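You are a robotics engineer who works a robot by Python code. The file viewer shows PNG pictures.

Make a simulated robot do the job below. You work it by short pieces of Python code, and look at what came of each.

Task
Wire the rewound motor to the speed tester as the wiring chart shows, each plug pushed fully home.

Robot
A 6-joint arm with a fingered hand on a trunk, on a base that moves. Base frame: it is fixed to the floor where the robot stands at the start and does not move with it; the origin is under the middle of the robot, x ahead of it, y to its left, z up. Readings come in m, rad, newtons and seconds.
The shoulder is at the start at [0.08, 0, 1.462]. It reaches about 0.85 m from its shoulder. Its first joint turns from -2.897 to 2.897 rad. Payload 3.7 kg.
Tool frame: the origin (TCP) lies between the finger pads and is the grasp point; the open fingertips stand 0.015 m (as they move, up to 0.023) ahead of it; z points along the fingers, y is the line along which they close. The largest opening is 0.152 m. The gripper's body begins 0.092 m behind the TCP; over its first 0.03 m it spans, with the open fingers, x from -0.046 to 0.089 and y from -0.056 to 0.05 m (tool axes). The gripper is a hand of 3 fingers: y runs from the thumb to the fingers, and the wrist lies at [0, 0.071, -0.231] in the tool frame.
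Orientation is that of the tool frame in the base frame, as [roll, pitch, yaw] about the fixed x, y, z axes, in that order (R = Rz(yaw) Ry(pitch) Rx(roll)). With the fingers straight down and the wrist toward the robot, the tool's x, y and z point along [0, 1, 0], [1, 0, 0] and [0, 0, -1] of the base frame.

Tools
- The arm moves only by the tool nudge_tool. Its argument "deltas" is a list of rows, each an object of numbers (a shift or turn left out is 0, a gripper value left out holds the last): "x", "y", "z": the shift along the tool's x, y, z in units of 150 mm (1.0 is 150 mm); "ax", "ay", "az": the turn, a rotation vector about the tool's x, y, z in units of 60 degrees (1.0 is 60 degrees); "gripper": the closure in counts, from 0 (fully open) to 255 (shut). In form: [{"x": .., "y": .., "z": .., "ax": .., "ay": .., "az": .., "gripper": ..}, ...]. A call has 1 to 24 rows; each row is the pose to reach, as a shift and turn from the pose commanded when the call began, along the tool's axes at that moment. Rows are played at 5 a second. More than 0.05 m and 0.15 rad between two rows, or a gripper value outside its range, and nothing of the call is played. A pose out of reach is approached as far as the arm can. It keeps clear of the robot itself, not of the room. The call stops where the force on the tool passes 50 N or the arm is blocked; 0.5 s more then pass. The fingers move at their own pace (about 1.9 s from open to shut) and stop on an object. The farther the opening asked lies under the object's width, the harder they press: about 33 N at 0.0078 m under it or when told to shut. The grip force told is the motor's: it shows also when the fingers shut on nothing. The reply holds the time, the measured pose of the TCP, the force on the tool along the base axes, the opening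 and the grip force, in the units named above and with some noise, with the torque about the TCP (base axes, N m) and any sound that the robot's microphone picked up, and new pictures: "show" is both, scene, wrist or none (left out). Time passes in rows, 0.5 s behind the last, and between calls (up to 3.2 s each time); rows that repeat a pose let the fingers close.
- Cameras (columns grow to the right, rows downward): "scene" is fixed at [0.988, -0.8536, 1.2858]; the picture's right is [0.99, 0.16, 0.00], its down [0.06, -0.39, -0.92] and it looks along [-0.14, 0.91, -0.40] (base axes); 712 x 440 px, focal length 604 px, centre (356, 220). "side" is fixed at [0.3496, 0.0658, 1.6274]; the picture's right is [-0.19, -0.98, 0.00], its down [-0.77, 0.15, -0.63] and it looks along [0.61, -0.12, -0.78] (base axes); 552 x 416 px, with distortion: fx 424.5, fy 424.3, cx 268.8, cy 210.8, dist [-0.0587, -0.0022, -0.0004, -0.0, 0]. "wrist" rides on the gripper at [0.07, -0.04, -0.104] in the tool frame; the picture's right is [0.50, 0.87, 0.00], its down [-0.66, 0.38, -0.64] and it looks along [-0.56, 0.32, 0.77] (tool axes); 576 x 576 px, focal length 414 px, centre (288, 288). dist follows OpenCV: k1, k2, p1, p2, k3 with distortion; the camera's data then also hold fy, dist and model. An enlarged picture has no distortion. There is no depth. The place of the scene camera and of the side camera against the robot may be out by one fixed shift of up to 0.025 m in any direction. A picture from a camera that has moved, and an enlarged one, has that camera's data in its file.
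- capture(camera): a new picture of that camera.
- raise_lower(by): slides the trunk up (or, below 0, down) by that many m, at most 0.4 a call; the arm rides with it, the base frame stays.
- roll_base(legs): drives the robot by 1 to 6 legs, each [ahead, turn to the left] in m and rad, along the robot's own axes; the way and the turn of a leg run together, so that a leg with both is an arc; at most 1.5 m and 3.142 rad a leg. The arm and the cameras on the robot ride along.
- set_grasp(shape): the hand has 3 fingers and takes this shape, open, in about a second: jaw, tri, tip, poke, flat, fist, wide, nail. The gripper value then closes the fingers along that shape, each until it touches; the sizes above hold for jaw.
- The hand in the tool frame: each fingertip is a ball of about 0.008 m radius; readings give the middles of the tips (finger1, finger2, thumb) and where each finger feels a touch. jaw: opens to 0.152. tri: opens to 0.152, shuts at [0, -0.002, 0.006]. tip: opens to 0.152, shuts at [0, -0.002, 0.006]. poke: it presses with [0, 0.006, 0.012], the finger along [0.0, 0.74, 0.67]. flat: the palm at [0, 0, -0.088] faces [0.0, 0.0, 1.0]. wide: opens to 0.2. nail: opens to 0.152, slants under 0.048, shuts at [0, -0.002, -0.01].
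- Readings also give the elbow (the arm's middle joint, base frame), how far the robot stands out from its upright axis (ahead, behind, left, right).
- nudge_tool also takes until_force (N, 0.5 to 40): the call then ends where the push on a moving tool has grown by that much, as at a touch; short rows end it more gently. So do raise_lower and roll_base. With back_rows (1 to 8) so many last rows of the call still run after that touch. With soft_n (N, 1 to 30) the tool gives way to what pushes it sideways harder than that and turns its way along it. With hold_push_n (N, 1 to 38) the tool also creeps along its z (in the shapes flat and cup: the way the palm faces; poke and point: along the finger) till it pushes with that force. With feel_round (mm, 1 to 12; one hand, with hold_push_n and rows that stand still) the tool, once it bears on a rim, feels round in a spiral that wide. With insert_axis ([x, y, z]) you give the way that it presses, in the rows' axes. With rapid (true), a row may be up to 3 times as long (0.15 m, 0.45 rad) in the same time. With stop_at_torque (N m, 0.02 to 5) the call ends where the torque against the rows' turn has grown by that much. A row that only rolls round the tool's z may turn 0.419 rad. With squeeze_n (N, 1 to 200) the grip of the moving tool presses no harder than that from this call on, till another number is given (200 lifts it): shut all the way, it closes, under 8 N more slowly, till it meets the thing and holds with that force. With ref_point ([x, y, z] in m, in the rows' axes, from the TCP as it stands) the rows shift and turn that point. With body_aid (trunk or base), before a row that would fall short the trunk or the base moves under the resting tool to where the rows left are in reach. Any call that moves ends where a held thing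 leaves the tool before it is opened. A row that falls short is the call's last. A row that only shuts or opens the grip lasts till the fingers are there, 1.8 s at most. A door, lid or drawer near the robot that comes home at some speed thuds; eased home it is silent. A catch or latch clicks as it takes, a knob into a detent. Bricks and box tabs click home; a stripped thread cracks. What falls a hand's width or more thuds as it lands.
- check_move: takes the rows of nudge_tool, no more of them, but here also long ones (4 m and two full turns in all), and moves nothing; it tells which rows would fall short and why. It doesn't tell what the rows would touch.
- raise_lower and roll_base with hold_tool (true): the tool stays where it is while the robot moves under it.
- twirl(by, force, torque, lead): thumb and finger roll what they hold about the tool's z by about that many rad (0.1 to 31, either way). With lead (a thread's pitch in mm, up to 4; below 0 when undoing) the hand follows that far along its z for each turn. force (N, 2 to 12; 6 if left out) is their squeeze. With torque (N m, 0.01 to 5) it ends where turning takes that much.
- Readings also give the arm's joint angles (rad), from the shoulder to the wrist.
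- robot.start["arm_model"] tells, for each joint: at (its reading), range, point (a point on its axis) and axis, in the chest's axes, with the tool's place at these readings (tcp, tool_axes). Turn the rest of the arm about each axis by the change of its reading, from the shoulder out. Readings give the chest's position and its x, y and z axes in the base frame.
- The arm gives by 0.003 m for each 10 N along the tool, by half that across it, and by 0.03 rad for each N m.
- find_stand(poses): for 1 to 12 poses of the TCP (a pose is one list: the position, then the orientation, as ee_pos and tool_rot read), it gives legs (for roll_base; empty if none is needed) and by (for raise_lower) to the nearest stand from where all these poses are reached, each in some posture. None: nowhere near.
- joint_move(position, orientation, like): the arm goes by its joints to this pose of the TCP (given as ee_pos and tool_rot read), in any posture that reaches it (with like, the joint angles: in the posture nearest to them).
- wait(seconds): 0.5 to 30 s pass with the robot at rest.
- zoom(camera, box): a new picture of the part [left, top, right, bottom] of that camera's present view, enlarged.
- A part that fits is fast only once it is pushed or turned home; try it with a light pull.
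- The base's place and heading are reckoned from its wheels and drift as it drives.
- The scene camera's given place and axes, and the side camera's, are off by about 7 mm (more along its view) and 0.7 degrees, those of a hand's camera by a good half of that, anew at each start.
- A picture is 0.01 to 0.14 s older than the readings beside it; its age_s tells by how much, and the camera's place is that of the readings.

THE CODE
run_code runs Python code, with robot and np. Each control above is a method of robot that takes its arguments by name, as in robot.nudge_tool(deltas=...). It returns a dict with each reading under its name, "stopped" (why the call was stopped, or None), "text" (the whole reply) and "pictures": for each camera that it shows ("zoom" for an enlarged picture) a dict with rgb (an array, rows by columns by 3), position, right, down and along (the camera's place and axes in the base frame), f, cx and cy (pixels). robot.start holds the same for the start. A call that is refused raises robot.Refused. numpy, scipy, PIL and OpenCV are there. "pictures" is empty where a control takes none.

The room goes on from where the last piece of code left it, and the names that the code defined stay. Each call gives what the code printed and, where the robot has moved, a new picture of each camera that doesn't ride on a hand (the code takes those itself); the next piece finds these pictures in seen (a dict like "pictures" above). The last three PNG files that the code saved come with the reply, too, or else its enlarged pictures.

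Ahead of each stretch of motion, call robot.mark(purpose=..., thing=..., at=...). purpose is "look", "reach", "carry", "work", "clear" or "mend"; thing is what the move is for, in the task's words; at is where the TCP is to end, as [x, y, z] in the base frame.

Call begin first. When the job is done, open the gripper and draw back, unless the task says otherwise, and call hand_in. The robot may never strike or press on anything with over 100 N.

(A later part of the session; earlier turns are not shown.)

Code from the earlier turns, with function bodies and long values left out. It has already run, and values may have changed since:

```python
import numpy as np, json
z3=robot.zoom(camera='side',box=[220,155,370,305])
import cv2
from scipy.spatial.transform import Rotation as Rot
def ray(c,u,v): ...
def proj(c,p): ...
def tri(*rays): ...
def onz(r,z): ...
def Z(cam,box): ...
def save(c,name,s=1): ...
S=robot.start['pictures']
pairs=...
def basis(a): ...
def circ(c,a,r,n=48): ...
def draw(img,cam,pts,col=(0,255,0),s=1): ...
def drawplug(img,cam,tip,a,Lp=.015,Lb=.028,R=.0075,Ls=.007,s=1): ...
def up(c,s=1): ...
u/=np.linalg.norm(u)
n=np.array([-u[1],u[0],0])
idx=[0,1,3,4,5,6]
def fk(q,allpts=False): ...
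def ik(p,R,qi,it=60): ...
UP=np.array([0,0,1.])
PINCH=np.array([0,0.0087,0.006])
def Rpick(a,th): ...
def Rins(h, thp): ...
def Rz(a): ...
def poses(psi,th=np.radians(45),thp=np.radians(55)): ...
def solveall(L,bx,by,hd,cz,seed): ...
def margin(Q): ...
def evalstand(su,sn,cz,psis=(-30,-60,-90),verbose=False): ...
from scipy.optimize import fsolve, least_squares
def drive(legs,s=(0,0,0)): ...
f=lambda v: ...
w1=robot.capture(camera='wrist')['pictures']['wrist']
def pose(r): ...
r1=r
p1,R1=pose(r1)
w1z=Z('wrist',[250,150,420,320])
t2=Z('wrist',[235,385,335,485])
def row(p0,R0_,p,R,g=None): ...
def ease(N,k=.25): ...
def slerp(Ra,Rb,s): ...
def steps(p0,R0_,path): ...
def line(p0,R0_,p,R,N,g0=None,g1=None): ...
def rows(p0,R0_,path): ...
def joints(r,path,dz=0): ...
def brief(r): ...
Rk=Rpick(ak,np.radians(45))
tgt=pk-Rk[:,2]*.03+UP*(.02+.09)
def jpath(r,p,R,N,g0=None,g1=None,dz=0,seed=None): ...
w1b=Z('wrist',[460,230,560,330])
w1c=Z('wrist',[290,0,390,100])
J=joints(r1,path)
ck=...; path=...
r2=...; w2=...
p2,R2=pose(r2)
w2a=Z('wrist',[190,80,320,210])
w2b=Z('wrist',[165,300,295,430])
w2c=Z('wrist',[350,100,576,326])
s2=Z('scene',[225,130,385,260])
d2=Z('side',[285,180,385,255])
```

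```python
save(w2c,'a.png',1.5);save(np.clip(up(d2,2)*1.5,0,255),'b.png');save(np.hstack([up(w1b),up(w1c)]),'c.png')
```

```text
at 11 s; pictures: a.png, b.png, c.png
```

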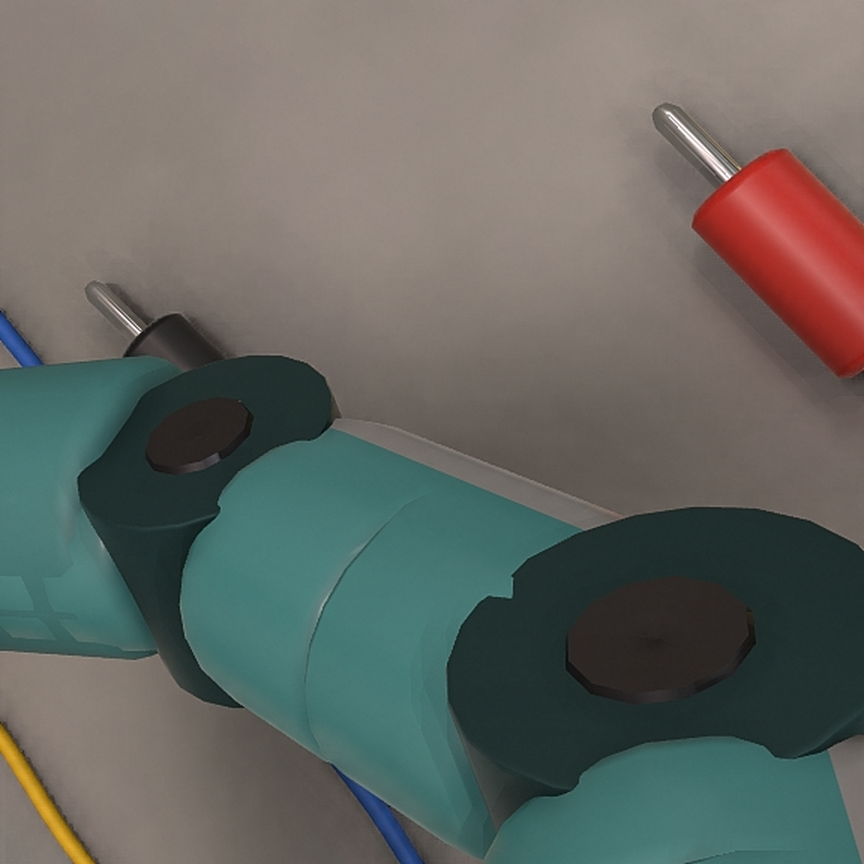

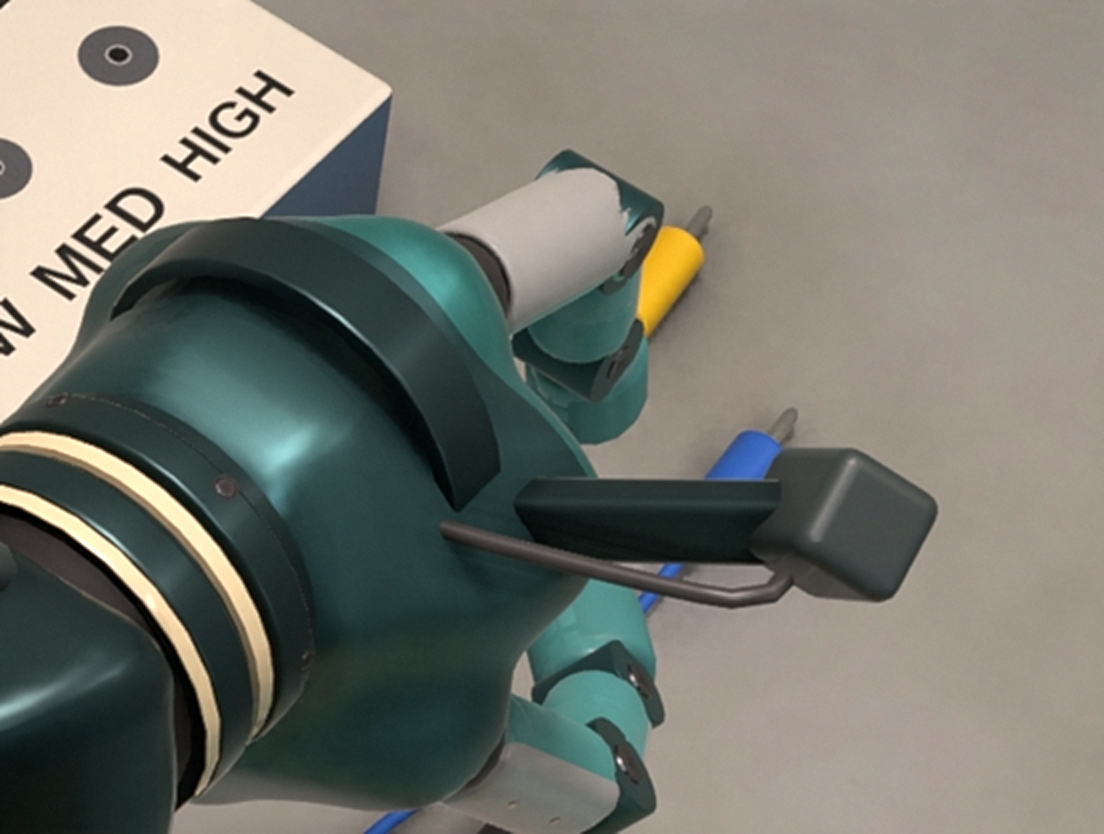

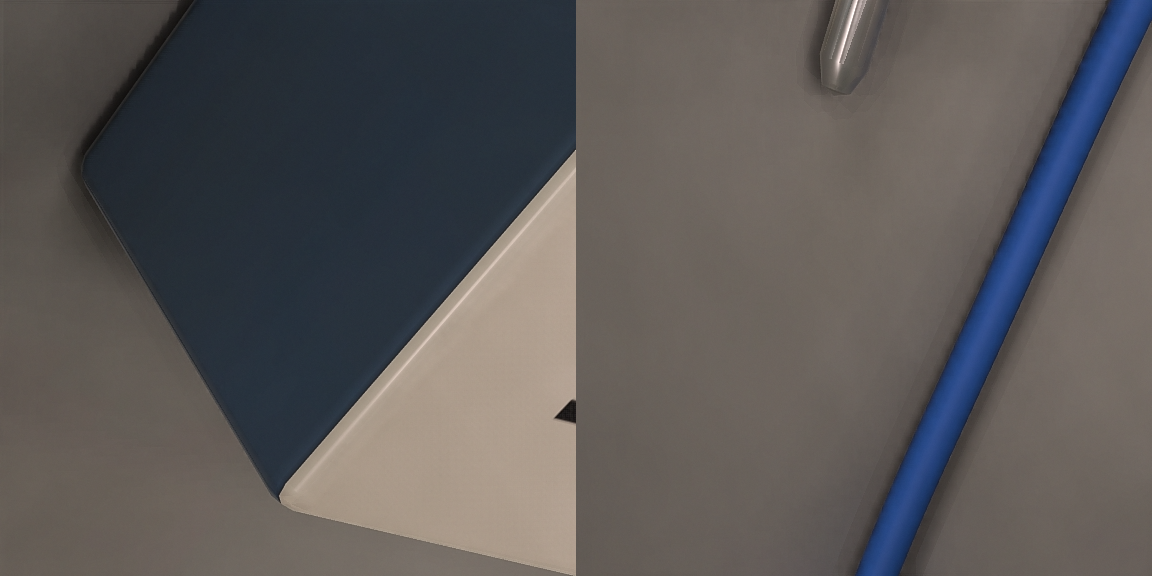

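```python
RM=np.column_stack([[.5,.8660,0],[-.6634,.3830,-.6428],[-.5567,.3214,.7660]]);TM=np.array([.07,-.04,-.104])
OBS=[]  # kind,cam,name,u,v,sigma(px)
def ob(kind,cam,name,x,y,s=1,sig=1.5): OBS.append((kind,cam,name,x/s,y/s,sig))
for k,(a,b) in pairs.items():
    if k in('tab1','tab2'):continue
    sg=1.0 if k in('COM','LOW','MED','HIGH') else 2.0
    if k.startswith(('chart','shaft')):sg=1.0
    ob('side',a[0],k,a[1],a[2],1,sg);ob('scene',b[0],k,b[1],b[2],1,sg)
for k,x,y in(('btip',337,659),('brear',490,92),('ytip',703,1087),('yrear',865,648)):ob('wrist',w1z,k,x,y,2,2)
ob('wrist',w1c,'ktip',835-576,91,1,4);ob('wrist',w1b,'boxc_H',283,502,1,6)
for k,x,y in(('btip',444,115),('brear',744,373),('ytip',86,289),('yrear',336,513)):ob('wrist',w2a,k,x,y,1.5,2)
for k,x,y in(('MED',185,266),('LOW',395,572)):ob('wrist',w2b,k,x,y,1.5,1)
for k,x,y in(('ktip',90,286),('rtip',660,109),('f1dip2',199,434),('f1pip2',657,637)):ob('wrist',w2c,k,x,y,1.5,2)
ob('wrist',w2,'thdip2',349,466,2,1);ob('wrist',w2,'thpip2',30,524,2,3)
for k,x,y in(('f1dip2',597,694),('f1pip2',474,574),('thdip2',793,544),('thpip2',768,362)):ob('scene',s2,k,x,y,2,1.5)
for k,x,y in(('f1dip2',640,685),('f1pip2',628,763),('thdip2',618,363),('thpip2',638,252)):ob('side',d2,k,x,y,2,1.5)
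CAL={k:np.zeros(6) for k in('scene','side','wrist')}
def fix(kind,c,cal=None):
    x=(CAL if cal is None else cal)[kind];A=np.column_stack([c['right'],c['down'],c['along']])
    o=dict(c);o['position']=np.array(c['position'])+A@x[:3];B=A@Rot.from_rotvec(x[3:]).as_matrix()
    o['right'],o['down'],o['along']=B.T;return o
def projd(c,p):
    if 'dist' not in c:return proj(c,p)
    q=p-c['position'];z=q@c['along'];x,y=q@c['right']/z,q@c['down']/z;r2_=x*x+y*y;k=c['dist'];f_=1+k[0]*r2_+k[1]*r2_**2
    return np.array([c['cx']+c['f']*x*f_,c['cy']+c['fy']*y*f_])
EXTRA=[]
def BA(show=True):
    global CAL
    names=sorted({o[2] for o in OBS});X0=[]
    for nm in names:
        X0.append(tri(*[ray(fix(o[0],o[1]),o[3],o[4]) for o in OBS if o[2]==nm])[0])
    vk=lambda c:tuple(np.round(c['position']/.004))
    views=[]
    def vid(c):
        for i,v in enumerate(views):
            if np.linalg.norm(v[0]-c['position'])<.002 and np.linalg.norm(v[1]-c['along'])<.01:return i
        views.append((np.array(c['position']),np.array(c['along'])));return len(views)-1
    VI=[vid(o[1]) if o[0]=='wrist' else -1 for o in OBS]
    def un(x):
        cal={k:x[6*i:6*i+6] for i,k in enumerate(('scene','side','wrist'))}
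        return cal,dict(zip(names,x[18:18+3*len(names)].reshape(-1,3))),x[18+3*len(names):].reshape(-1,6)
    def f(x):
        cal,X,V=un(x);e=[]
        for o,vi in zip(OBS,VI):
            c=fix(o[0],o[1],cal if vi<0 else {'wrist':cal['wrist']+V[vi]})
            e+=list((projd(c,X[o[2]])-o[3:5])/o[5])
        for k in('scene','side'):e+=list(cal[k][:3]/.015)+list(cal[k][3:]/.015)
        e+=list(cal['wrist'][:3]/.003)+list(cal['wrist'][3:]/.006)
        e+=list((V[:,:3]/.0004).ravel())+list((V[:,3:]/.001).ravel())
        zs=np.array([X[k][2] for k in('COM','LOW','MED','HIGH')]);e+=list((zs-zs.mean())/.0002)
        zs=np.array([X[c+k][2] for c in 'kyrb' for k in('tip','rear')]);e+=list((zs-zs.mean())/.0005)
        for g in EXTRA:e+=list(g(cal,X))
        return np.array(e)
    x0=np.r_[CAL['scene'],CAL['side'],CAL['wrist'],np.ravel(X0),np.zeros(6*len(views))]
    s=least_squares(f,x0,x_scale=.001,loss='soft_l1',f_scale=2)
    CAL,X,V=un(s.x);cov=np.linalg.inv(s.jac.T@s.jac);sd=np.sqrt(np.diag(cov))
    if show:
        print(CAL,'\nsd wrist',sd[12:18])
        for i,nm in enumerate(names):print(nm,X[nm],sd[18+3*i:21+3*i])
        e=s.fun[:2*len(OBS)].reshape(-1,2);print('rms',np.sqrt((e**2).mean()),[(o[0],o[2],np.round(x,1)) for o,x in zip(OBS,e) if np.abs(x).max()>2])
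    return X
X=BA()
for k in('f1dip2','f1pip2','thdip2','thpip2'):print(k,R2.T@(X[k]-p2))
```

```text
{'scene': array([-0.0042, -0.0012, -0.0076, -0.001 , -0.006 ,  0.0044]), 'side': array([-0.0068,  0.0072,  0.0044,  0.0068,  0.0045,  0.0055]), 'wrist': array([-0.0001,  0.0002,  0.    ,  0.0034,  0.006 , -0.0022])} 
sd wrist [0.001  0.0012 0.0028 0.0035 0.0031 0.0047]
COM [ 0.9434 -0.0243  0.857 ] [0.0026 0.0017 0.0034]
HIGH [ 1.0241 -0.1294  0.857 ] [0.0031 0.0011 0.0034]
LOW [ 0.9702 -0.0594  0.857 ] [0.0028 0.0014 0.0034]
MED [ 0.9972 -0.0943  0.857 ] [0.0029 0.0012 0.0034]
boxc_C [0.96   0.0306 0.8557] [0.0029 0.0023 0.0036]
boxc_H [ 1.0036 -0.1866  0.8552] [0.003  0.001  0.0033]
boxc_far [ 1.0814 -0.1272  0.8552] [0.0037 0.0015 0.0035]
brear [ 0.8983 -0.2259  0.8111] [0.002  0.0007 0.0036]
btip [ 0.9324 -0.2634  0.8104] [0.0023 0.0011 0.0036]
chartBL [0.971  0.1326 0.8983] [0.0036 0.0039 0.0039]
chartBR [ 1.2266 -0.2018  0.8962] [0.0051 0.0031 0.0037]
chartTL [0.9706 0.1325 1.1963] [0.0036 0.004  0.0034]
chartTR [ 1.2277 -0.1963  1.1951] [0.0052 0.0032 0.0032]
f1dip2 [ 0.776  -0.1575  0.9543] [0.0015 0.0009 0.0029]
f1pip2 [ 0.7485 -0.1442  0.9729] [0.0015 0.001  0.0029]
krear [ 0.8194 -0.1491  0.811 ] [0.0017 0.001  0.0037]
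ktip [ 0.8508 -0.1887  0.8103] [0.0017 0.0006 0.0037]
rrear [ 0.7416 -0.15    0.8111] [0.0015 0.0011 0.0037]
rtip [ 0.7689 -0.1924  0.8102] [0.0014 0.0008 0.0037]
shaft [0.8595 0.1454 0.9681] [0.0032 0.0039 0.0036]
thdip2 [ 0.8178 -0.1617  0.9906] [0.0017 0.0009 0.0028]
thpip2 [ 0.8135 -0.159   1.0264] [0.0017 0.001  0.0027]
yrear [ 0.957  -0.2271  0.8111] [0.0025 0.0008 0.0036]
ytip [ 0.9926 -0.2634  0.8105] [0.0028 0.0012 0.0036]
rms 0.36505104916557374 []
f1dip2 [ 0.0407  0.0111 -0.0132]
f1pip2 [ 0.054   0.0175 -0.0458]
thdip2 [ 0.0107 -0.0353 -0.0181]
thpip2 [ 0.0124 -0.0573 -0.0467]
at 11 s; pictures: none, as the robot has not moved
```

```python
robot.mark(purpose='reach',thing='black plug',at=[float(p2[0]),float(p2[1]),float(p2[2]-.09)])
r3=robot.raise_lower(by=-.09);brief(r3);p3,R3=pose(r3)
w3=robot.capture(camera='wrist')['pictures']['wrist']
def PL(im,cam,tip,a,s): drawplug(im,cam,tip,a,Lp=.0145,Lb=.027,R=.007,Ls=.0088,s=s)
im=up(w3,2);c=fix('wrist',w3)
for k in 'kyrb':PL(im,c,X[k+'tip'],X[k+'tip']-X[k+'rear'],2)
save(im,'w.png')
```

```text
time: 12.8
ee_pos: [0.8195, -0.1454, 0.8631]
tool_rot: [-2.354, 0.001, -2.468]
wrist_force: [-0.6, 0.0, -0.8]
wrist_torque: [0.02, -0.01, 0.0]
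gripper_width: 0.0351
gripper_force: 0.0
fingertips: [[0.0229, 0.0131, 0.0063], [-0.0236, 0.013, 0.0065], [0.0005, -0.0256, 0.006]]
joint angles: [-0.407, 0.112, 0.0, 1.356, -1.47, -1.702, -1.454]
trunk travel left (down, up): [-0.732, 0.108]
chest position: [0.3864, -0.2509, 1.3722]
at 13 s; pictures: scene, side, w.png
```

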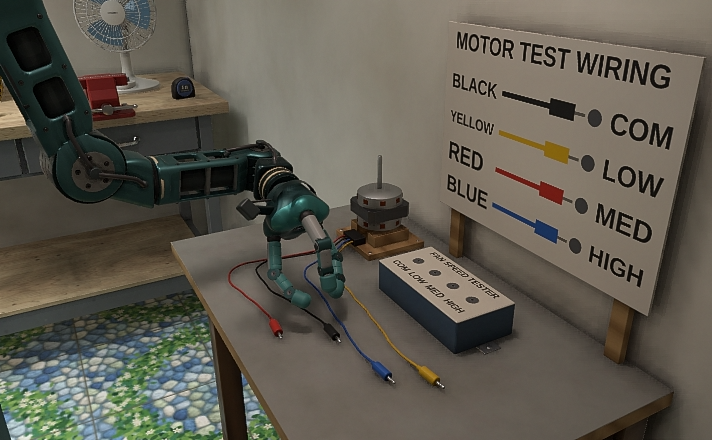

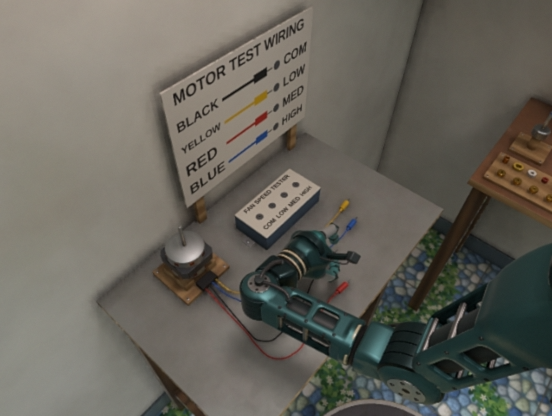

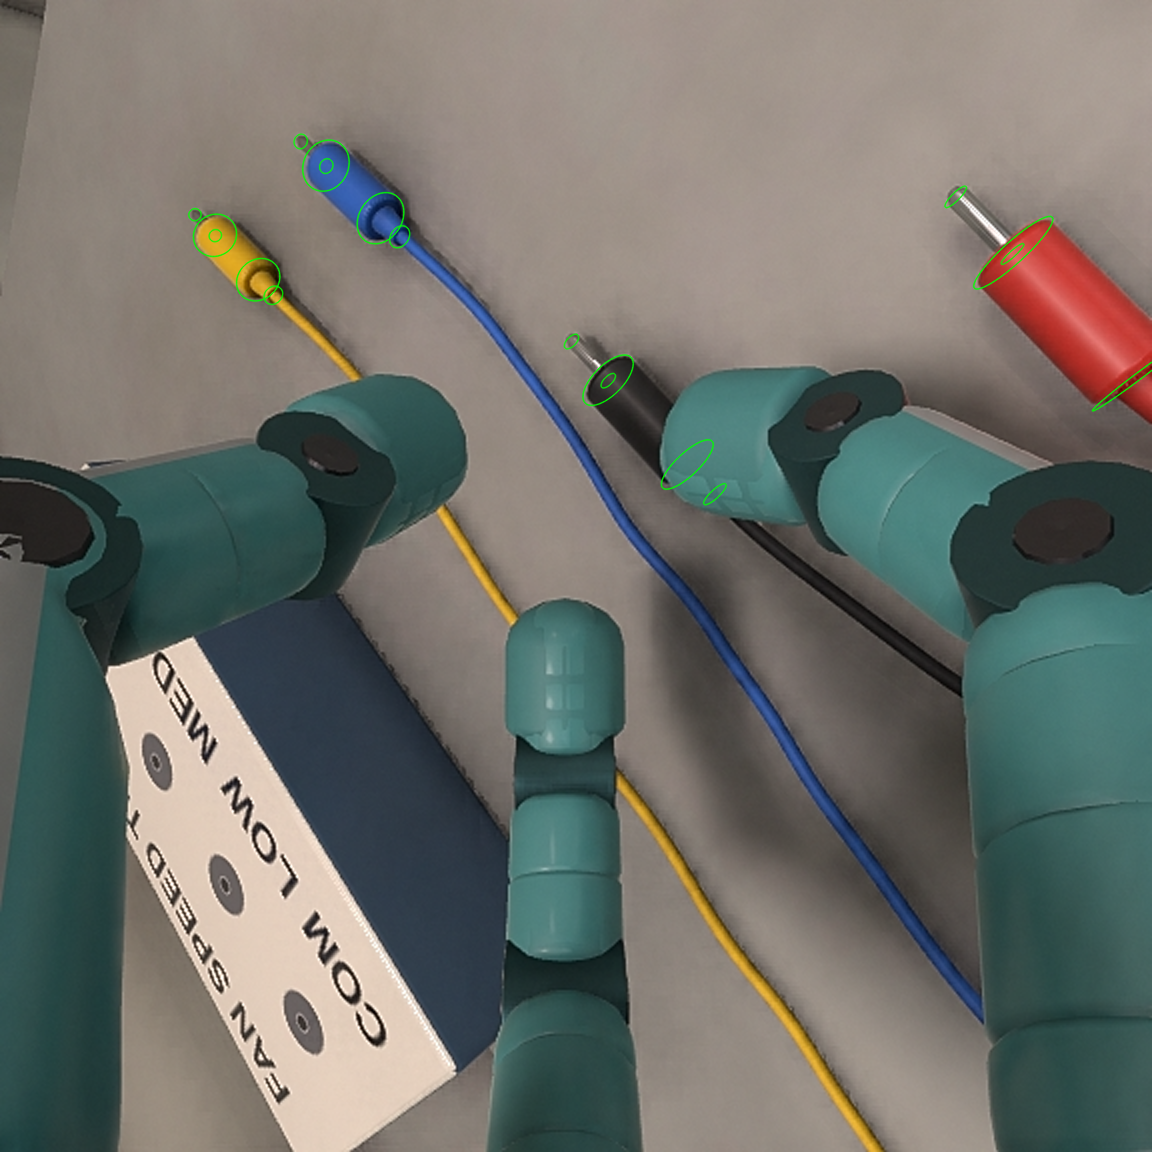

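```python
w3a=Z('wrist',[80,50,220,190]);w3b=Z('wrist',[50,350,230,530]);w3c=Z('wrist',[260,60,520,320])
save(w3a,'a.png',1.5);save(w3b,'b.png',1.5);save(w3c,'c.png',2)
```

```text
at 13 s; pictures: a.png, b.png, c.png
```

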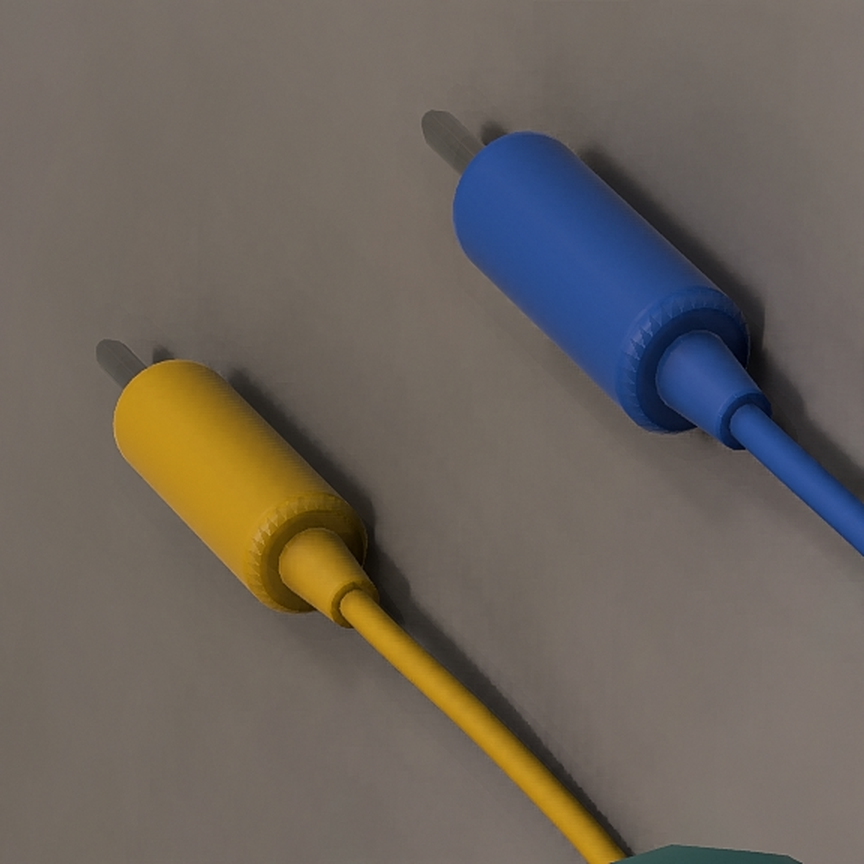

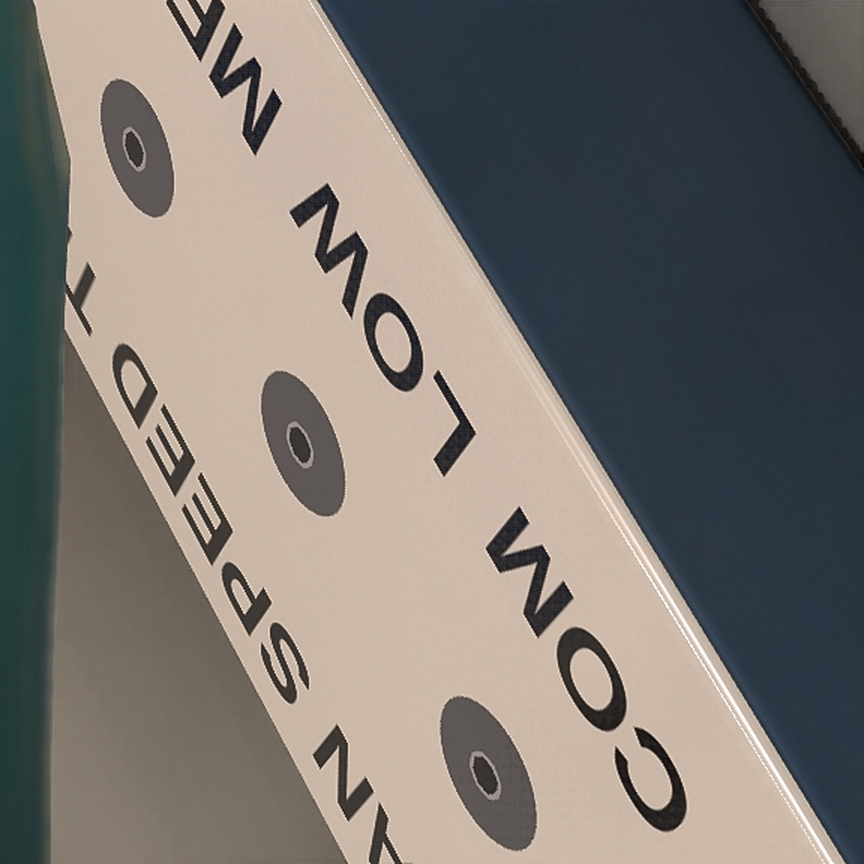

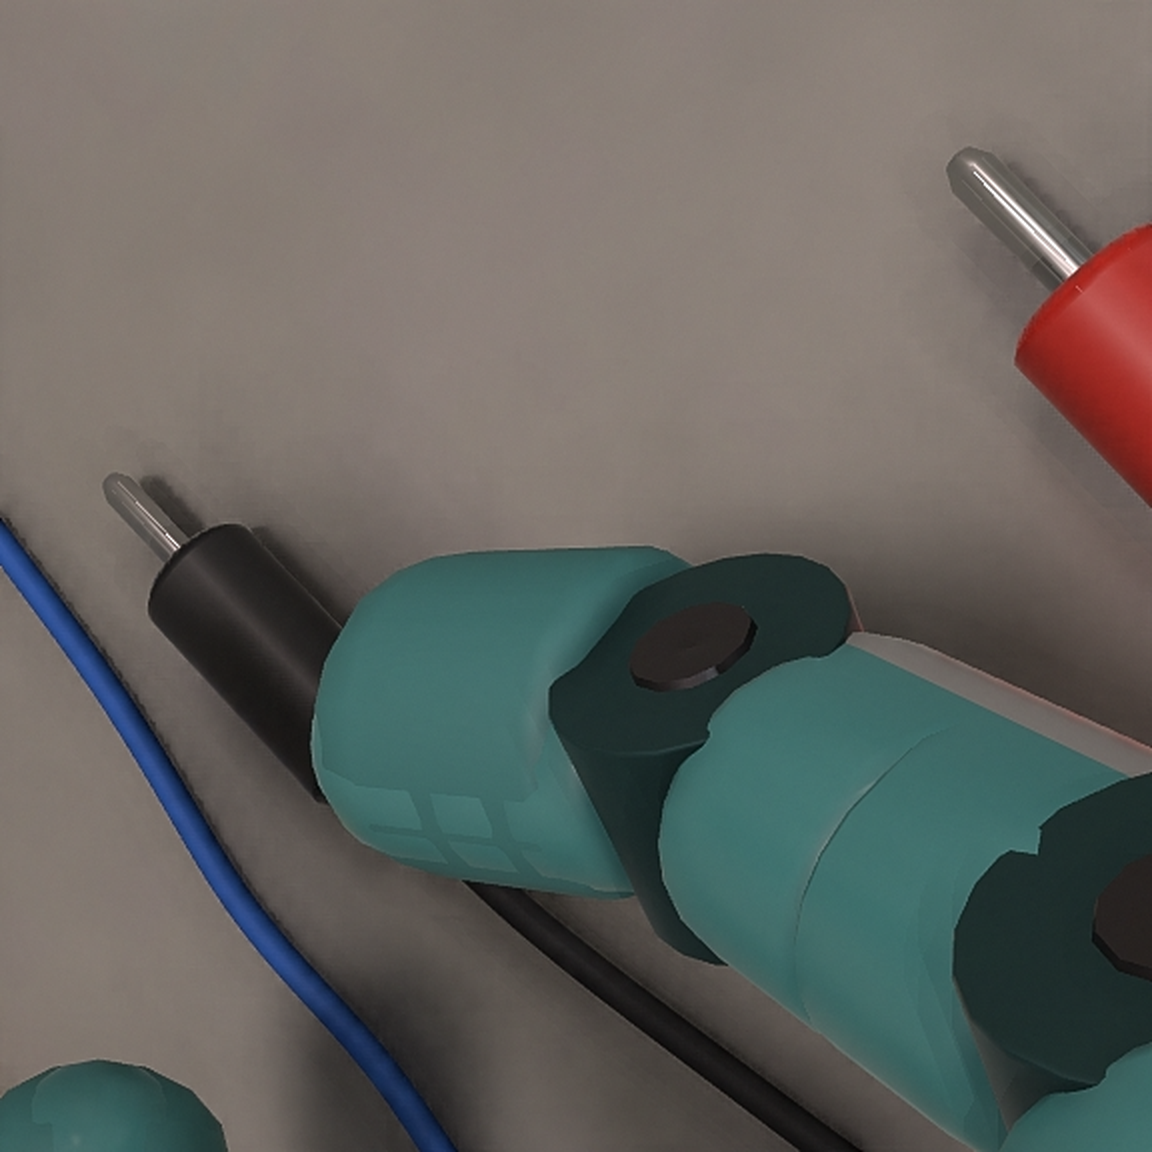

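```python
for k,x,y in(('btip',431,120),('brear',746,421),('ytip',105,348),('yrear',356,604)):ob('wrist',w3a,k,x,y,1.5,2)
for k,x,y in(('MED',134,148),('LOW',300,444),('COM',484,774)):ob('wrist',w3b,k,x,y,1.5,1)
for k,x,y in(('ktip',111,479),('rtip',958,157)):ob('wrist',w3c,k,x,y,2,2)
X=BA()
ZA=np.mean([X[c+k][2] for c in 'kyrb' for k in('tip','rear')]);ZT=ZA-.007
dd=Z('side',[190,180,390,370])
def topview(cam,z,u0,u1,n0,n1,res=.0004):
    U,N=np.meshgrid(np.arange(u0,u1,res),np.arange(n1,n0,-res))
    Q=U[...,None]*u+N[...,None]*n+UP*z-cam['position'];d=Q@cam['along']
    mx=cam['cx']+cam['f']*(Q@cam['right'])/d-.5;my=cam['cy']+cam['f']*(Q@cam['down'])/d-.5
    im=cv2.remap(np.asarray(cam['rgb']).astype('uint8'),mx.astype('f4'),my.astype('f4'),cv2.INTER_CUBIC)
    return im,(lambda p:np.array([(p@u-u0)/res,(n1-p@n)/res]))
z3c=fix('side',z3['pictures']['zoom'])
im,tp=topview(z3c,ZT+.003,.5,.85,.45,.78,.0003)
FING={1:[(.0229,.0131,.0063),(.0385,.0222,-.0115),(.050,.029,-.046)]}
for c in 'kyrb':
    a=X[c+'tip']-X[c+'rear'];a[2]=0;a/=np.linalg.norm(a);R=Rpick(a,np.radians(45));p=X[c+'tip']-a*.036-R@PINCH
    for sx in(1,-1):
        for j,f_ in enumerate(FING[1]):
            q=p+R@(np.array(f_)*[sx,1,1]);cv2.circle(im,tuple(np.round(tp(q)).astype(int)),int(.0095/.0003),[(0,255,0),(255,128,0),(255,255,255)][j],1,cv2.LINE_AA)
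save(im,'a.png')
# blue lead relative to the black plug
c=fix('wrist',w3);ak=X['ktip']-X['krear'];ak[2]=0;ak/=np.linalg.norm(ak);lk=np.cross(UP,ak)
for uv in[(510,352),(560,420),(600,482),(625,522),(680,587),(740,677),(815,800),(900,910)]:
    q=onz(ray(c,uv[0]/2,uv[1]/2),ZT+.0016)-(X['ktip']-ak*.036);print(round(q@ak,4),round(q@lk,4))
```

```text
{'scene': array([-0.0038, -0.0016, -0.0105, -0.0019, -0.0058,  0.005 ]), 'side': array([-0.0081,  0.007 ,  0.0021,  0.0066,  0.0053,  0.0056]), 'wrist': array([-0.0002,  0.0005,  0.0002,  0.0044,  0.0063, -0.002 ])} 
sd wrist [0.0009 0.0011 0.0028 0.0032 0.0026 0.0044]
COM [ 0.9443 -0.0239  0.8559] [0.0021 0.0013 0.0029]
HIGH [ 1.0252 -0.1294  0.856 ] [0.0023 0.0011 0.0029]
LOW [ 0.9712 -0.059   0.8559] [0.0021 0.0011 0.0029]
MED [ 0.9982 -0.0942  0.856 ] [0.0022 0.001  0.0029]
boxc_C [0.9609 0.0312 0.8546] [0.0024 0.0018 0.0031]
boxc_H [ 1.0046 -0.1867  0.8543] [0.0023 0.0009 0.0029]
boxc_far [ 1.0828 -0.1272  0.8542] [0.0027 0.0015 0.0031]
brear [ 0.8989 -0.2262  0.81  ] [0.0017 0.0006 0.003 ]
btip [ 0.9331 -0.2638  0.8093] [0.0019 0.0008 0.003 ]
chartBL [0.9721 0.1337 0.8973] [0.0031 0.0032 0.0036]
chartBR [ 1.2285 -0.2021  0.8954] [0.0037 0.003  0.0034]
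chartTL [0.9717 0.1337 1.1964] [0.0031 0.0032 0.0033]
chartTR [ 1.2297 -0.1964  1.1954] [0.0038 0.0032 0.0031]
f1dip2 [ 0.7763 -0.1573  0.9538] [0.0015 0.0008 0.0027]
f1pip2 [ 0.7486 -0.144   0.9724] [0.0014 0.0009 0.0027]
krear [ 0.8197 -0.1491  0.8099] [0.0015 0.0009 0.003 ]
ktip [ 0.8512 -0.1888  0.8092] [0.0015 0.0005 0.003 ]
rrear [ 0.7417 -0.1499  0.81  ] [0.0015 0.0011 0.003 ]
rtip [ 0.7689 -0.1925  0.8091] [0.0014 0.0007 0.003 ]
shaft [0.8602 0.1466 0.9674] [0.0029 0.0031 0.0034]
thdip2 [ 0.8181 -0.1615  0.9903] [0.0016 0.0008 0.0027]
thpip2 [ 0.8139 -0.1588  1.0262] [0.0016 0.0009 0.0026]
yrear [ 0.9578 -0.2274  0.81  ] [0.002  0.0007 0.003 ]
ytip [ 0.9935 -0.2638  0.8094] [0.0022 0.0009 0.003 ]
rms 0.3589257170737364 []
0.0517 0.0165
0.0292 0.0189
0.0109 0.022
-0.0003 0.0242
-0.0206 0.0247
-0.0443 0.0284
-0.0738 0.0346
-0.1004 0.0364
at 13 s; pictures: a.png
```

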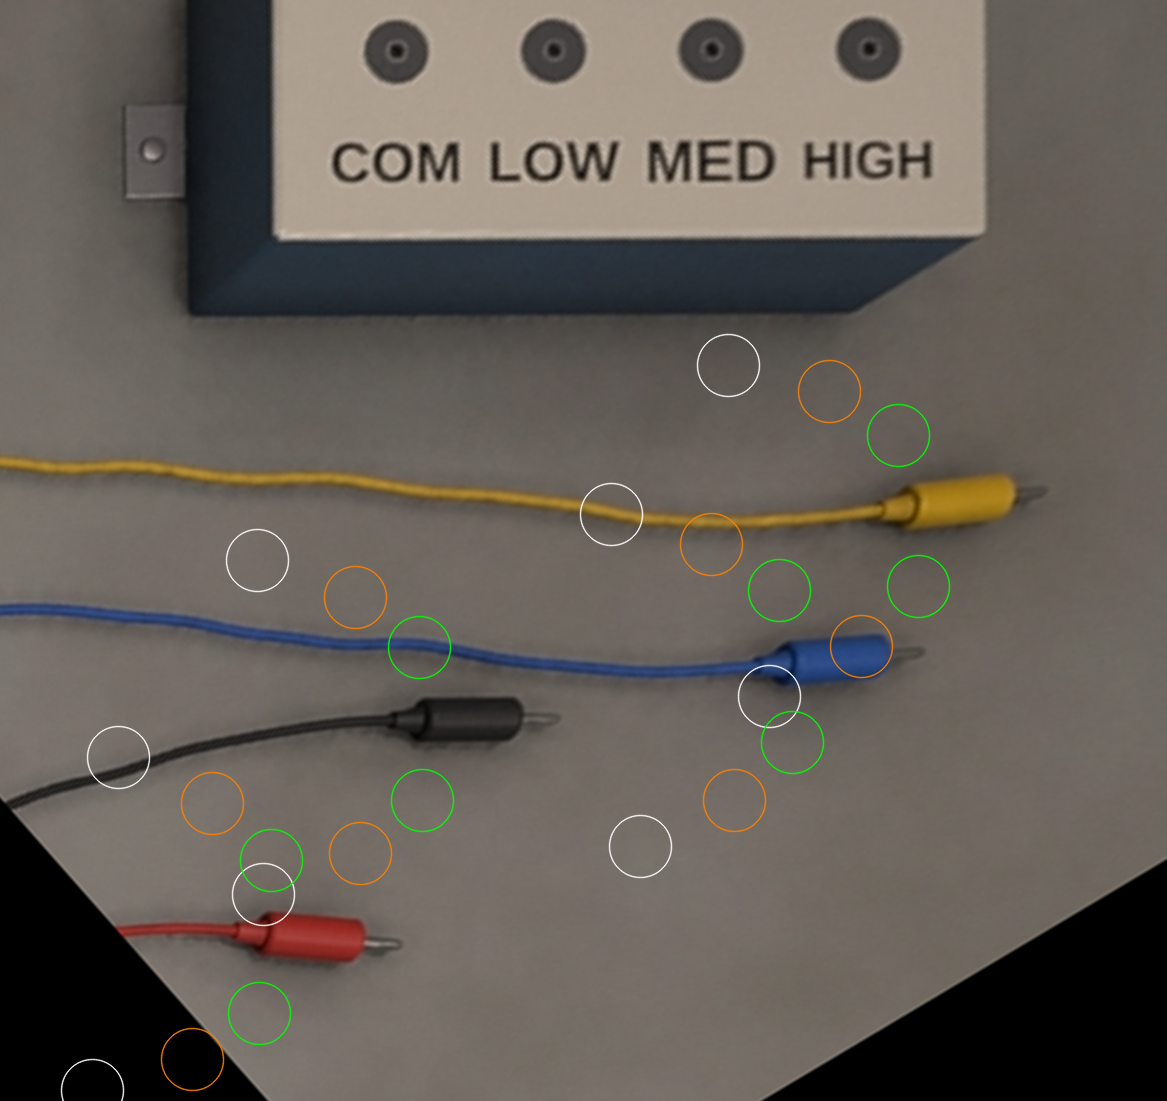

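```python
def axis_of(c):
    a=X[c+'tip']-X[c+'rear'];a[2]=0;return a/np.linalg.norm(a)
TH=np.radians(40)
def grasp_pose(c,th=TH,back=.0355,lat=0.,h=.0015):
    a=axis_of(c);R=Rpick(a,th);q=X[c+'tip']-a*back+np.cross(UP,a)*lat;q[2]=ZA+h
    return q-R@PINCH,R
pk,Rk=grasp_pose('k',lat=-.0007)
tg=pk+UP*.015
path=line(p3,R3,tg,Rk,5,206,206)
robot.mark(purpose='reach',thing='black plug',at=[float(x) for x in pk])
r4=robot.nudge_tool(deltas=rows(p3,R3,path));brief(r4);p4,R4=pose(r4);print(tg,p4-tg,Rot.from_matrix(R4@Rk.T).as_rotvec())
w4=Z('wrist',[170,140,410,380]);im=up(w4,2);c=fix('wrist',w4)
PL(im,c,X['ktip'],X['ktip']-X['krear'],2)
def drawtips(im,c,r,s):
    p,R=pose(r)
    for t in r['fingertips']:
        t=p+R@np.array(t);q=proj(c,t);rad=c['f']*.008/((t-c['position'])@c['along'])
        cv2.circle(im,tuple(np.round(q*s).astype(int)),int(rad*s),(255,255,0),1,cv2.LINE_AA)
drawtips(im,c,r4,2);save(im,'a.png')
s4=Z('scene',[265,275,384,349]);im=np.clip(up(s4,2)*1.4,0,255).astype('uint8');c=fix('scene',s4);drawtips(im,c,r4,2);save(im,'b.png')
```

```text
time: 14.3
ee_pos: [0.8294, -0.1642, 0.8345]
tool_rot: [-2.445, -0.003, -2.479]
wrist_force: [-0.6, -0.5, -0.1]
wrist_torque: [0.04, -0.02, 0.0]
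gripper_width: 0.0288
gripper_force: 0.1
fingertips: [[0.0195, 0.0116, 0.0065], [-0.019, 0.0114, 0.0061], [-0.0003, -0.023, 0.006]]
joint angles: [-0.309, 0.108, 0.0, 1.323, -1.389, -1.597, -1.426]
joints allow a turn about the tool's z of: [0.698, -1.222]
trunk travel left (down, up): [-0.732, 0.108]
chest position: [0.3866, -0.2509, 1.3722]
[ 0.8303 -0.1636  0.8363] [-0.0009 -0.0006 -0.0018] [-0.0006  0.0033 -0.0067]
at 14 s; pictures: scene, side, a.png, b.png
```

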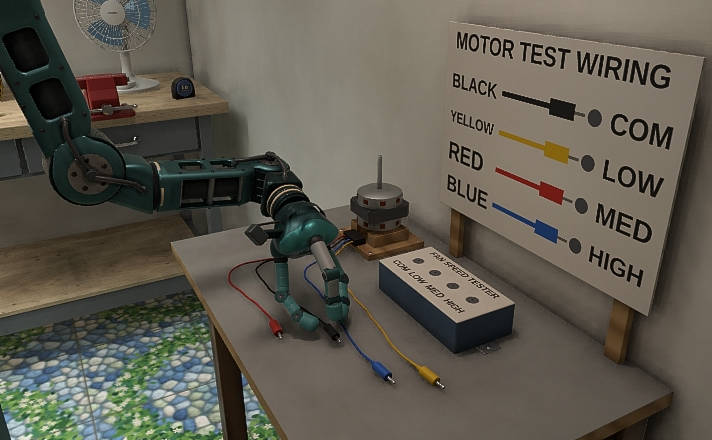

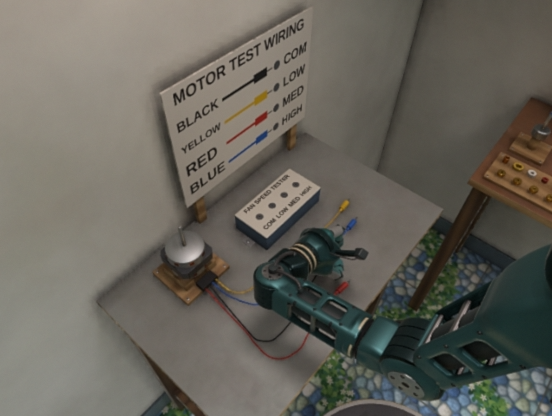

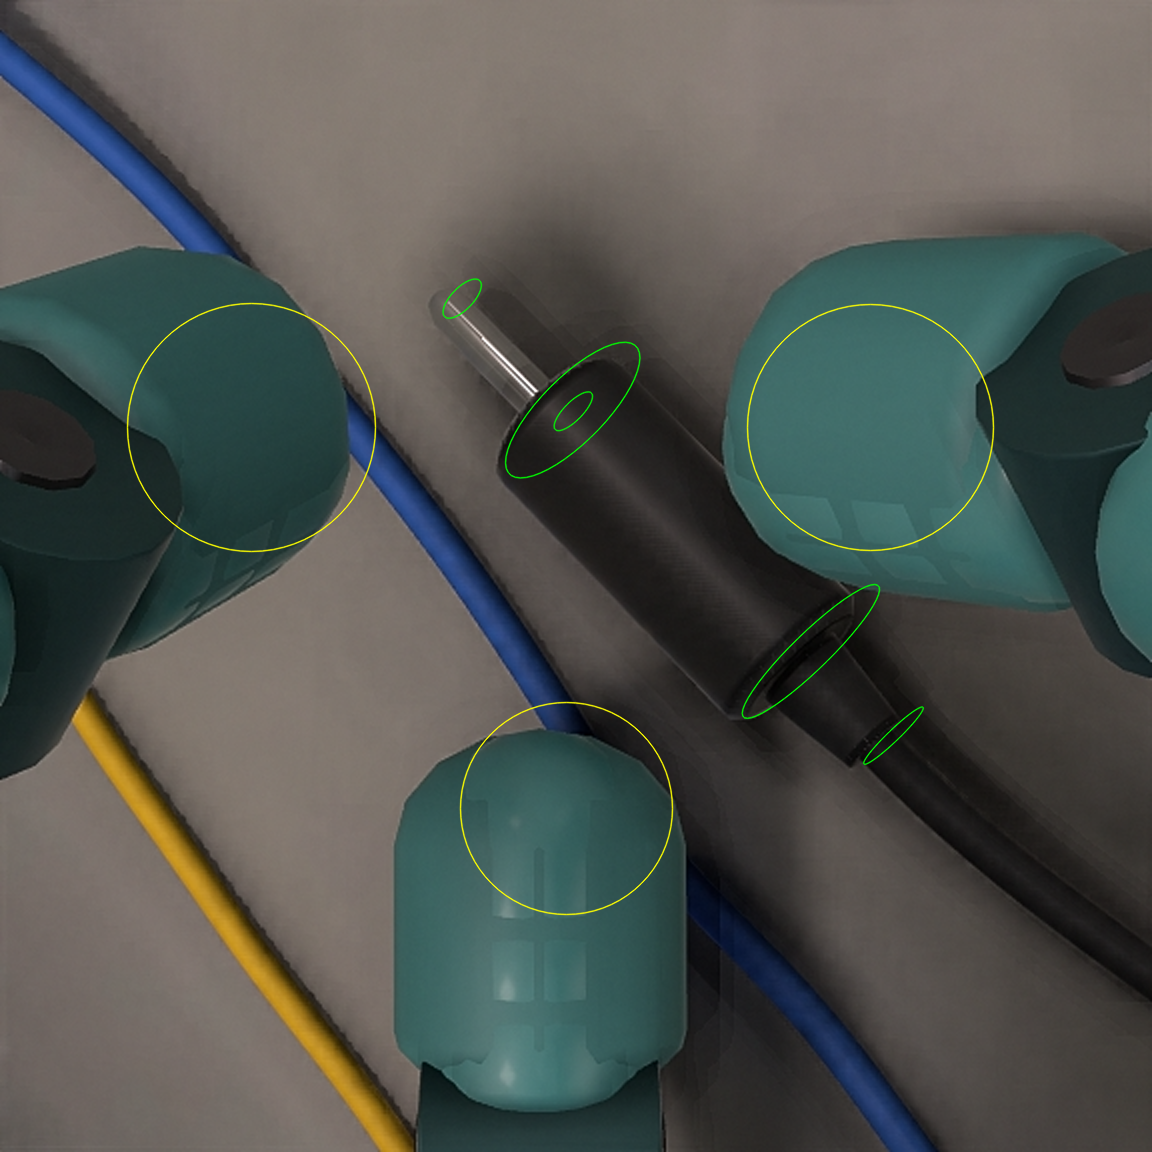

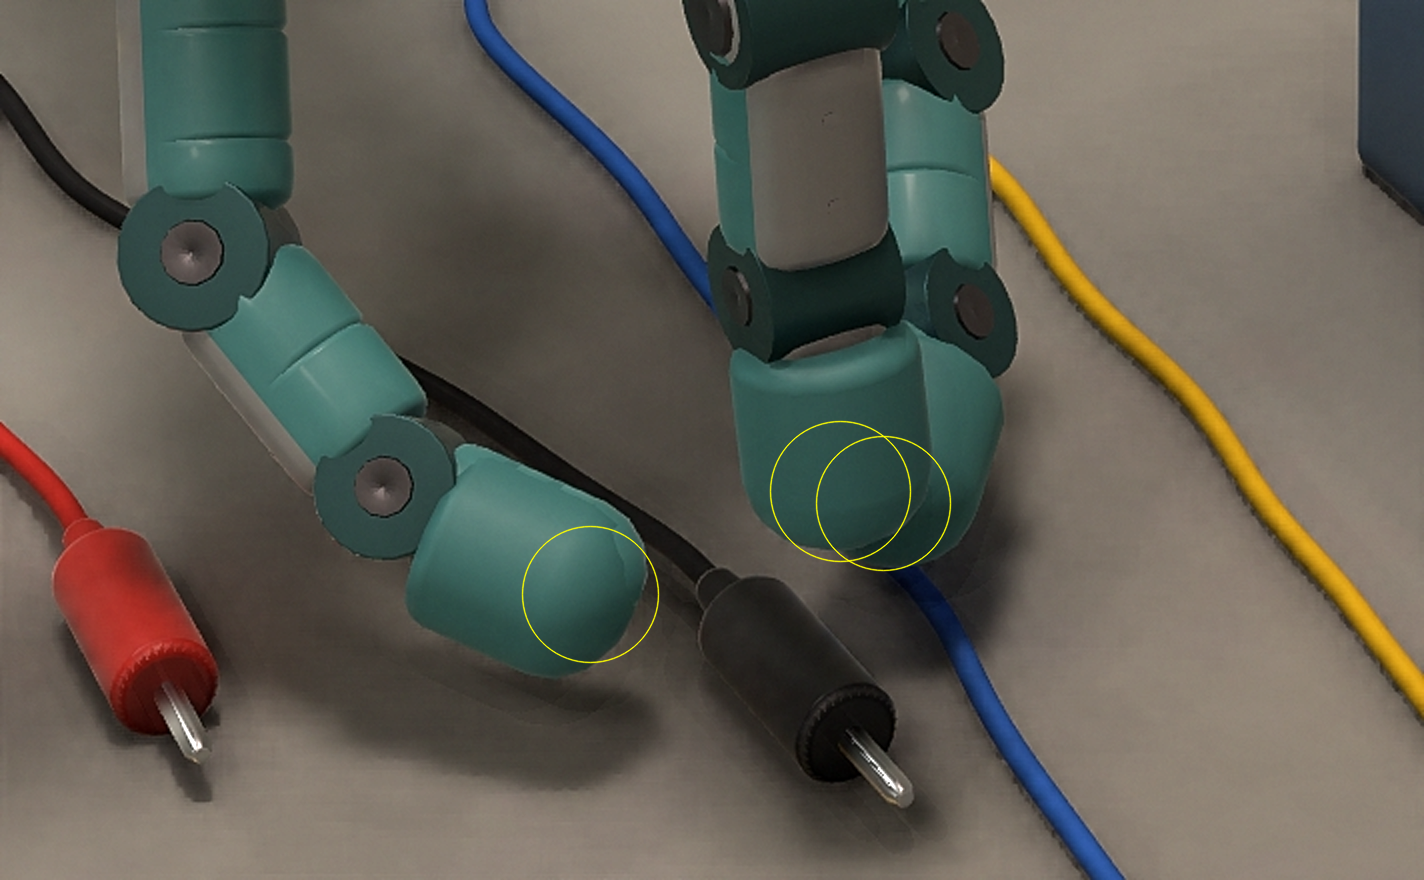

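```python
caps=[robot.capture(camera='wrist') for _ in range(6)]
for c_ in caps: print(c_.get('time'),c_.get('ee_pos'),c_.get('tool_rot'),c_['pictures']['wrist']['position'],c_['pictures']['wrist']['along'],c_.get('fingertips'))
print(w4['position'],w4['along'])
```

```text
None None None [ 0.7532 -0.1785  0.9398] [ 0.5894  0.1518 -0.7935] None
None None None [ 0.7532 -0.1785  0.9398] [ 0.5894  0.1518 -0.7935] None
None None None [ 0.7532 -0.1785  0.9398] [ 0.5894  0.1518 -0.7935] None
None None None [ 0.7532 -0.1785  0.9398] [ 0.5894  0.1518 -0.7935] None
None None None [ 0.7532 -0.1785  0.9398] [ 0.5894  0.1518 -0.7935] None
None None None [ 0.7532 -0.1785  0.9398] [ 0.5894  0.1518 -0.7935] None
[ 0.7532 -0.1785  0.9398] [ 0.5894  0.1518 -0.7935]
at 14 s; pictures: none, as the robot has not moved
```

```python
def campose(c):
    A=np.column_stack([c['right'],c['down'],c['along']]);U_,_,V_=np.linalg.svd(A@RM.T);R=U_@V_
    return np.array(c['position'])-R@TM,R
for r_,c_ in((robot.start,robot.start['pictures']['wrist']),(r1,w1),(r2,w2),(r3,w3),(r4,w4)):
    p,R=pose(r_);pc,Rc=campose(c_);print(R.T@(pc-p),Rot.from_matrix(R.T@Rc).as_rotvec())
for k,x,y in(('ktip',437,297),('krear',880,739)):ob('wrist',w4,k,x,y,2,2.5)
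def toolray(cal,cam,x,y):
    c=fix('wrist',cam,cal);o,d=ray(c,x,y);p,R=campose(cam);return R.T@(o-p),R.T@d
L2=np.array([.5,.866,0])
def g1(cal,X):
    e=[]
    for cam,x,y,dep in((w4,540/2,850/2,.15),(t2,415/1.5,260/1.5,.19),(w3,566/2,1100/2,.12),(w2b,780/1.5,300/1.5,.145)):
        o,d=toolray(cal,cam,x,y);e.append((o+d*dep)@L2/.0003)
    p,R=campose(w2);q={k:R.T@(X[k]-p) for k in('f1dip2','f1pip2','thdip2','thpip2')};l1=np.array([.5,-.866,0])
    e+=[(q['f1dip2']@l1-q['thdip2'][0])/.0005,(q['f1pip2']@l1-q['thpip2'][0])/.0007]
    return e
EXTRA[:]=[g1]
X=BA();print(g1(CAL,X))
ZA=np.mean([X[c+k][2] for c in 'kyrb' for k in('tip','rear')]);ZT=ZA-.007
pc,Rc=campose(w4);a=axis_of('k');print('plug rel',[(X[k]-(pc+Rc@PINCH))@np.column_stack([a,np.cross(UP,a),UP]) for k in('ktip','krear')])
```

```text
[-0.0011 -0.0028  0.0004] [-0.0021  0.0018 -0.0015]
[-0.0002  0.0003  0.0003] [-0.0022  0.0004  0.0017]
[0.0006 0.0011 0.0012] [ 0.0008 -0.0028 -0.0004]
[0.0013 0.0011 0.001 ] [-0.0018 -0.0014 -0.    ]
[-0.0013 -0.0001  0.0002] [-0.0005 -0.0048  0.0001]
{'scene': array([-0.0037,  0.0014, -0.0087, -0.0012, -0.0048,  0.004 ]), 'side': array([-0.007 ,  0.0084,  0.006 ,  0.0075,  0.0044,  0.0065]), 'wrist': array([ 0.0006, -0.0005,  0.0028,  0.0037,  0.0056, -0.0011])} 
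sd wrist [0.0004 0.0009 0.0022 0.0029 0.0021 0.003 ]
COM [ 0.9453 -0.0244  0.8539] [0.0019 0.0011 0.002 ]
HIGH [ 1.0261 -0.1298  0.8539] [0.0019 0.0009 0.002 ]
LOW [ 0.9721 -0.0595  0.8539] [0.0018 0.001  0.002 ]
MED [ 0.9991 -0.0946  0.854 ] [0.0019 0.0009 0.002 ]
boxc_C [0.962  0.0306 0.8527] [0.0021 0.0016 0.0022]
boxc_H [ 1.0055 -0.187   0.8522] [0.0018 0.0008 0.0021]
boxc_far [ 1.0836 -0.1276  0.8522] [0.0023 0.0012 0.0022]
brear [ 0.9    -0.2263  0.8078] [0.0012 0.0005 0.002 ]
btip [ 0.934  -0.2638  0.8072] [0.0013 0.0007 0.0021]
chartBL [0.9731 0.1328 0.8954] [0.0029 0.003  0.0029]
chartBR [ 1.2289 -0.2024  0.8935] [0.0031 0.0028 0.0028]
chartTL [0.9724 0.1326 1.194 ] [0.0029 0.0028 0.003 ]
chartTR [ 1.2298 -0.197   1.1931] [0.0031 0.0027 0.0028]
f1dip2 [ 0.7775 -0.1576  0.9512] [0.0013 0.0007 0.0018]
f1pip2 [ 0.7498 -0.1444  0.9699] [0.0013 0.0008 0.0018]
krear [ 0.8211 -0.1496  0.8078] [0.0013 0.0007 0.0021]
ktip [ 0.8524 -0.189   0.8071] [0.0012 0.0005 0.002 ]
rrear [ 0.743  -0.1501  0.8078] [0.0013 0.001  0.002 ]
rtip [ 0.7702 -0.1926  0.8069] [0.0012 0.0006 0.002 ]
shaft [0.8613 0.1457 0.9652] [0.0028 0.0029 0.0028]
thdip2 [ 0.819  -0.1619  0.9878] [0.0014 0.0007 0.0019]
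thpip2 [ 0.8149 -0.1592  1.0237] [0.0014 0.0009 0.0019]
yrear [ 0.9588 -0.2275  0.8078] [0.0015 0.0006 0.0021]
ytip [ 0.9944 -0.2639  0.8073] [0.0016 0.0008 0.0021]
rms 0.3729530358461557 []
[np.float64(-0.47479089265343494), np.float64(-0.34095629675550887), np.float64(1.3611599805547856), np.float64(-0.42805055254247315), np.float64(0.45393942203009185), np.float64(-0.028867525246061804)]
plug rel [array([ 0.0363,  0.0012, -0.0171]), array([-0.014 ,  0.0012, -0.0164])]
at 14 s; pictures: none, as the robot has not moved
```

```python
pc,Rc=campose(w4)
path=[(pc-UP*d+a*.0003,Rc,None) for d in(.004,.008,.011,.013,.0145,.016,.0175,.019)]
r5=robot.nudge_tool(deltas=rows(pc,Rc,path),until_force=3);brief(r5)
def look(r,plug=None,box=[170,140,410,380],sbox=None,extra=None):
    w=Z('wrist',box);im=up(w,2);c=fix('wrist',w);pc,Rc=campose(w)
    if plug is not None:PL(im,c,*plug,2)
    save(im,'a.png')
    q=proj(fix('scene',S['scene']),pc+Rc@PINCH)
    s=Z('scene',sbox or [int(q[0]-50),int(q[1]-30),int(q[0]+50),int(q[1]+32)]);im=np.clip(up(s,2)*1.4,0,255).astype('uint8')
    if plug is not None:PL(im,fix('scene',s),*plug,2)
    save(im,'b.png');return w,s
w5,s5=look(r5,(X['ktip'],X['ktip']-X['krear']))
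pc5,Rc5=campose(w5);print(pc5-pc,[(pc5+Rc5@np.array(t))[2]-ZT for t in r5['fingertips']])
```

```text
time: 16.1
ee_pos: [0.8303, -0.1637, 0.8219]
tool_rot: [-2.443, -0.001, -2.476]
wrist_force: [0.1, -0.6, 0.4]
wrist_torque: [-0.02, 0.01, -0.01]
gripper_width: 0.0289
gripper_force: 0.1
fingertips: [[0.0195, 0.0116, 0.0065], [-0.019, 0.0114, 0.0061], [-0.0003, -0.023, 0.006]]
touch: [[0.0159, 0.0151, 0.0163], -, -]
joint angles: [-0.309, 0.12, 0.0, 1.255, -1.389, -1.588, -1.372]
joints allow a turn about the tool's z of: [0.873, -1.396]
trunk travel left (down, up): [-0.733, 0.107]
chest position: [0.3865, -0.2507, 1.3722]
stopped in row 7: the force on the tool changed by as much as was asked; the commanded pose now lies on the row's line, as far along as the tool got
[-0.0019 -0.     -0.0117] [np.float64(0.009785853692233393), np.float64(0.01021589871236861), np.float64(0.032368624712929006)]
at 16 s; pictures: scene, side, a.png, b.png
```

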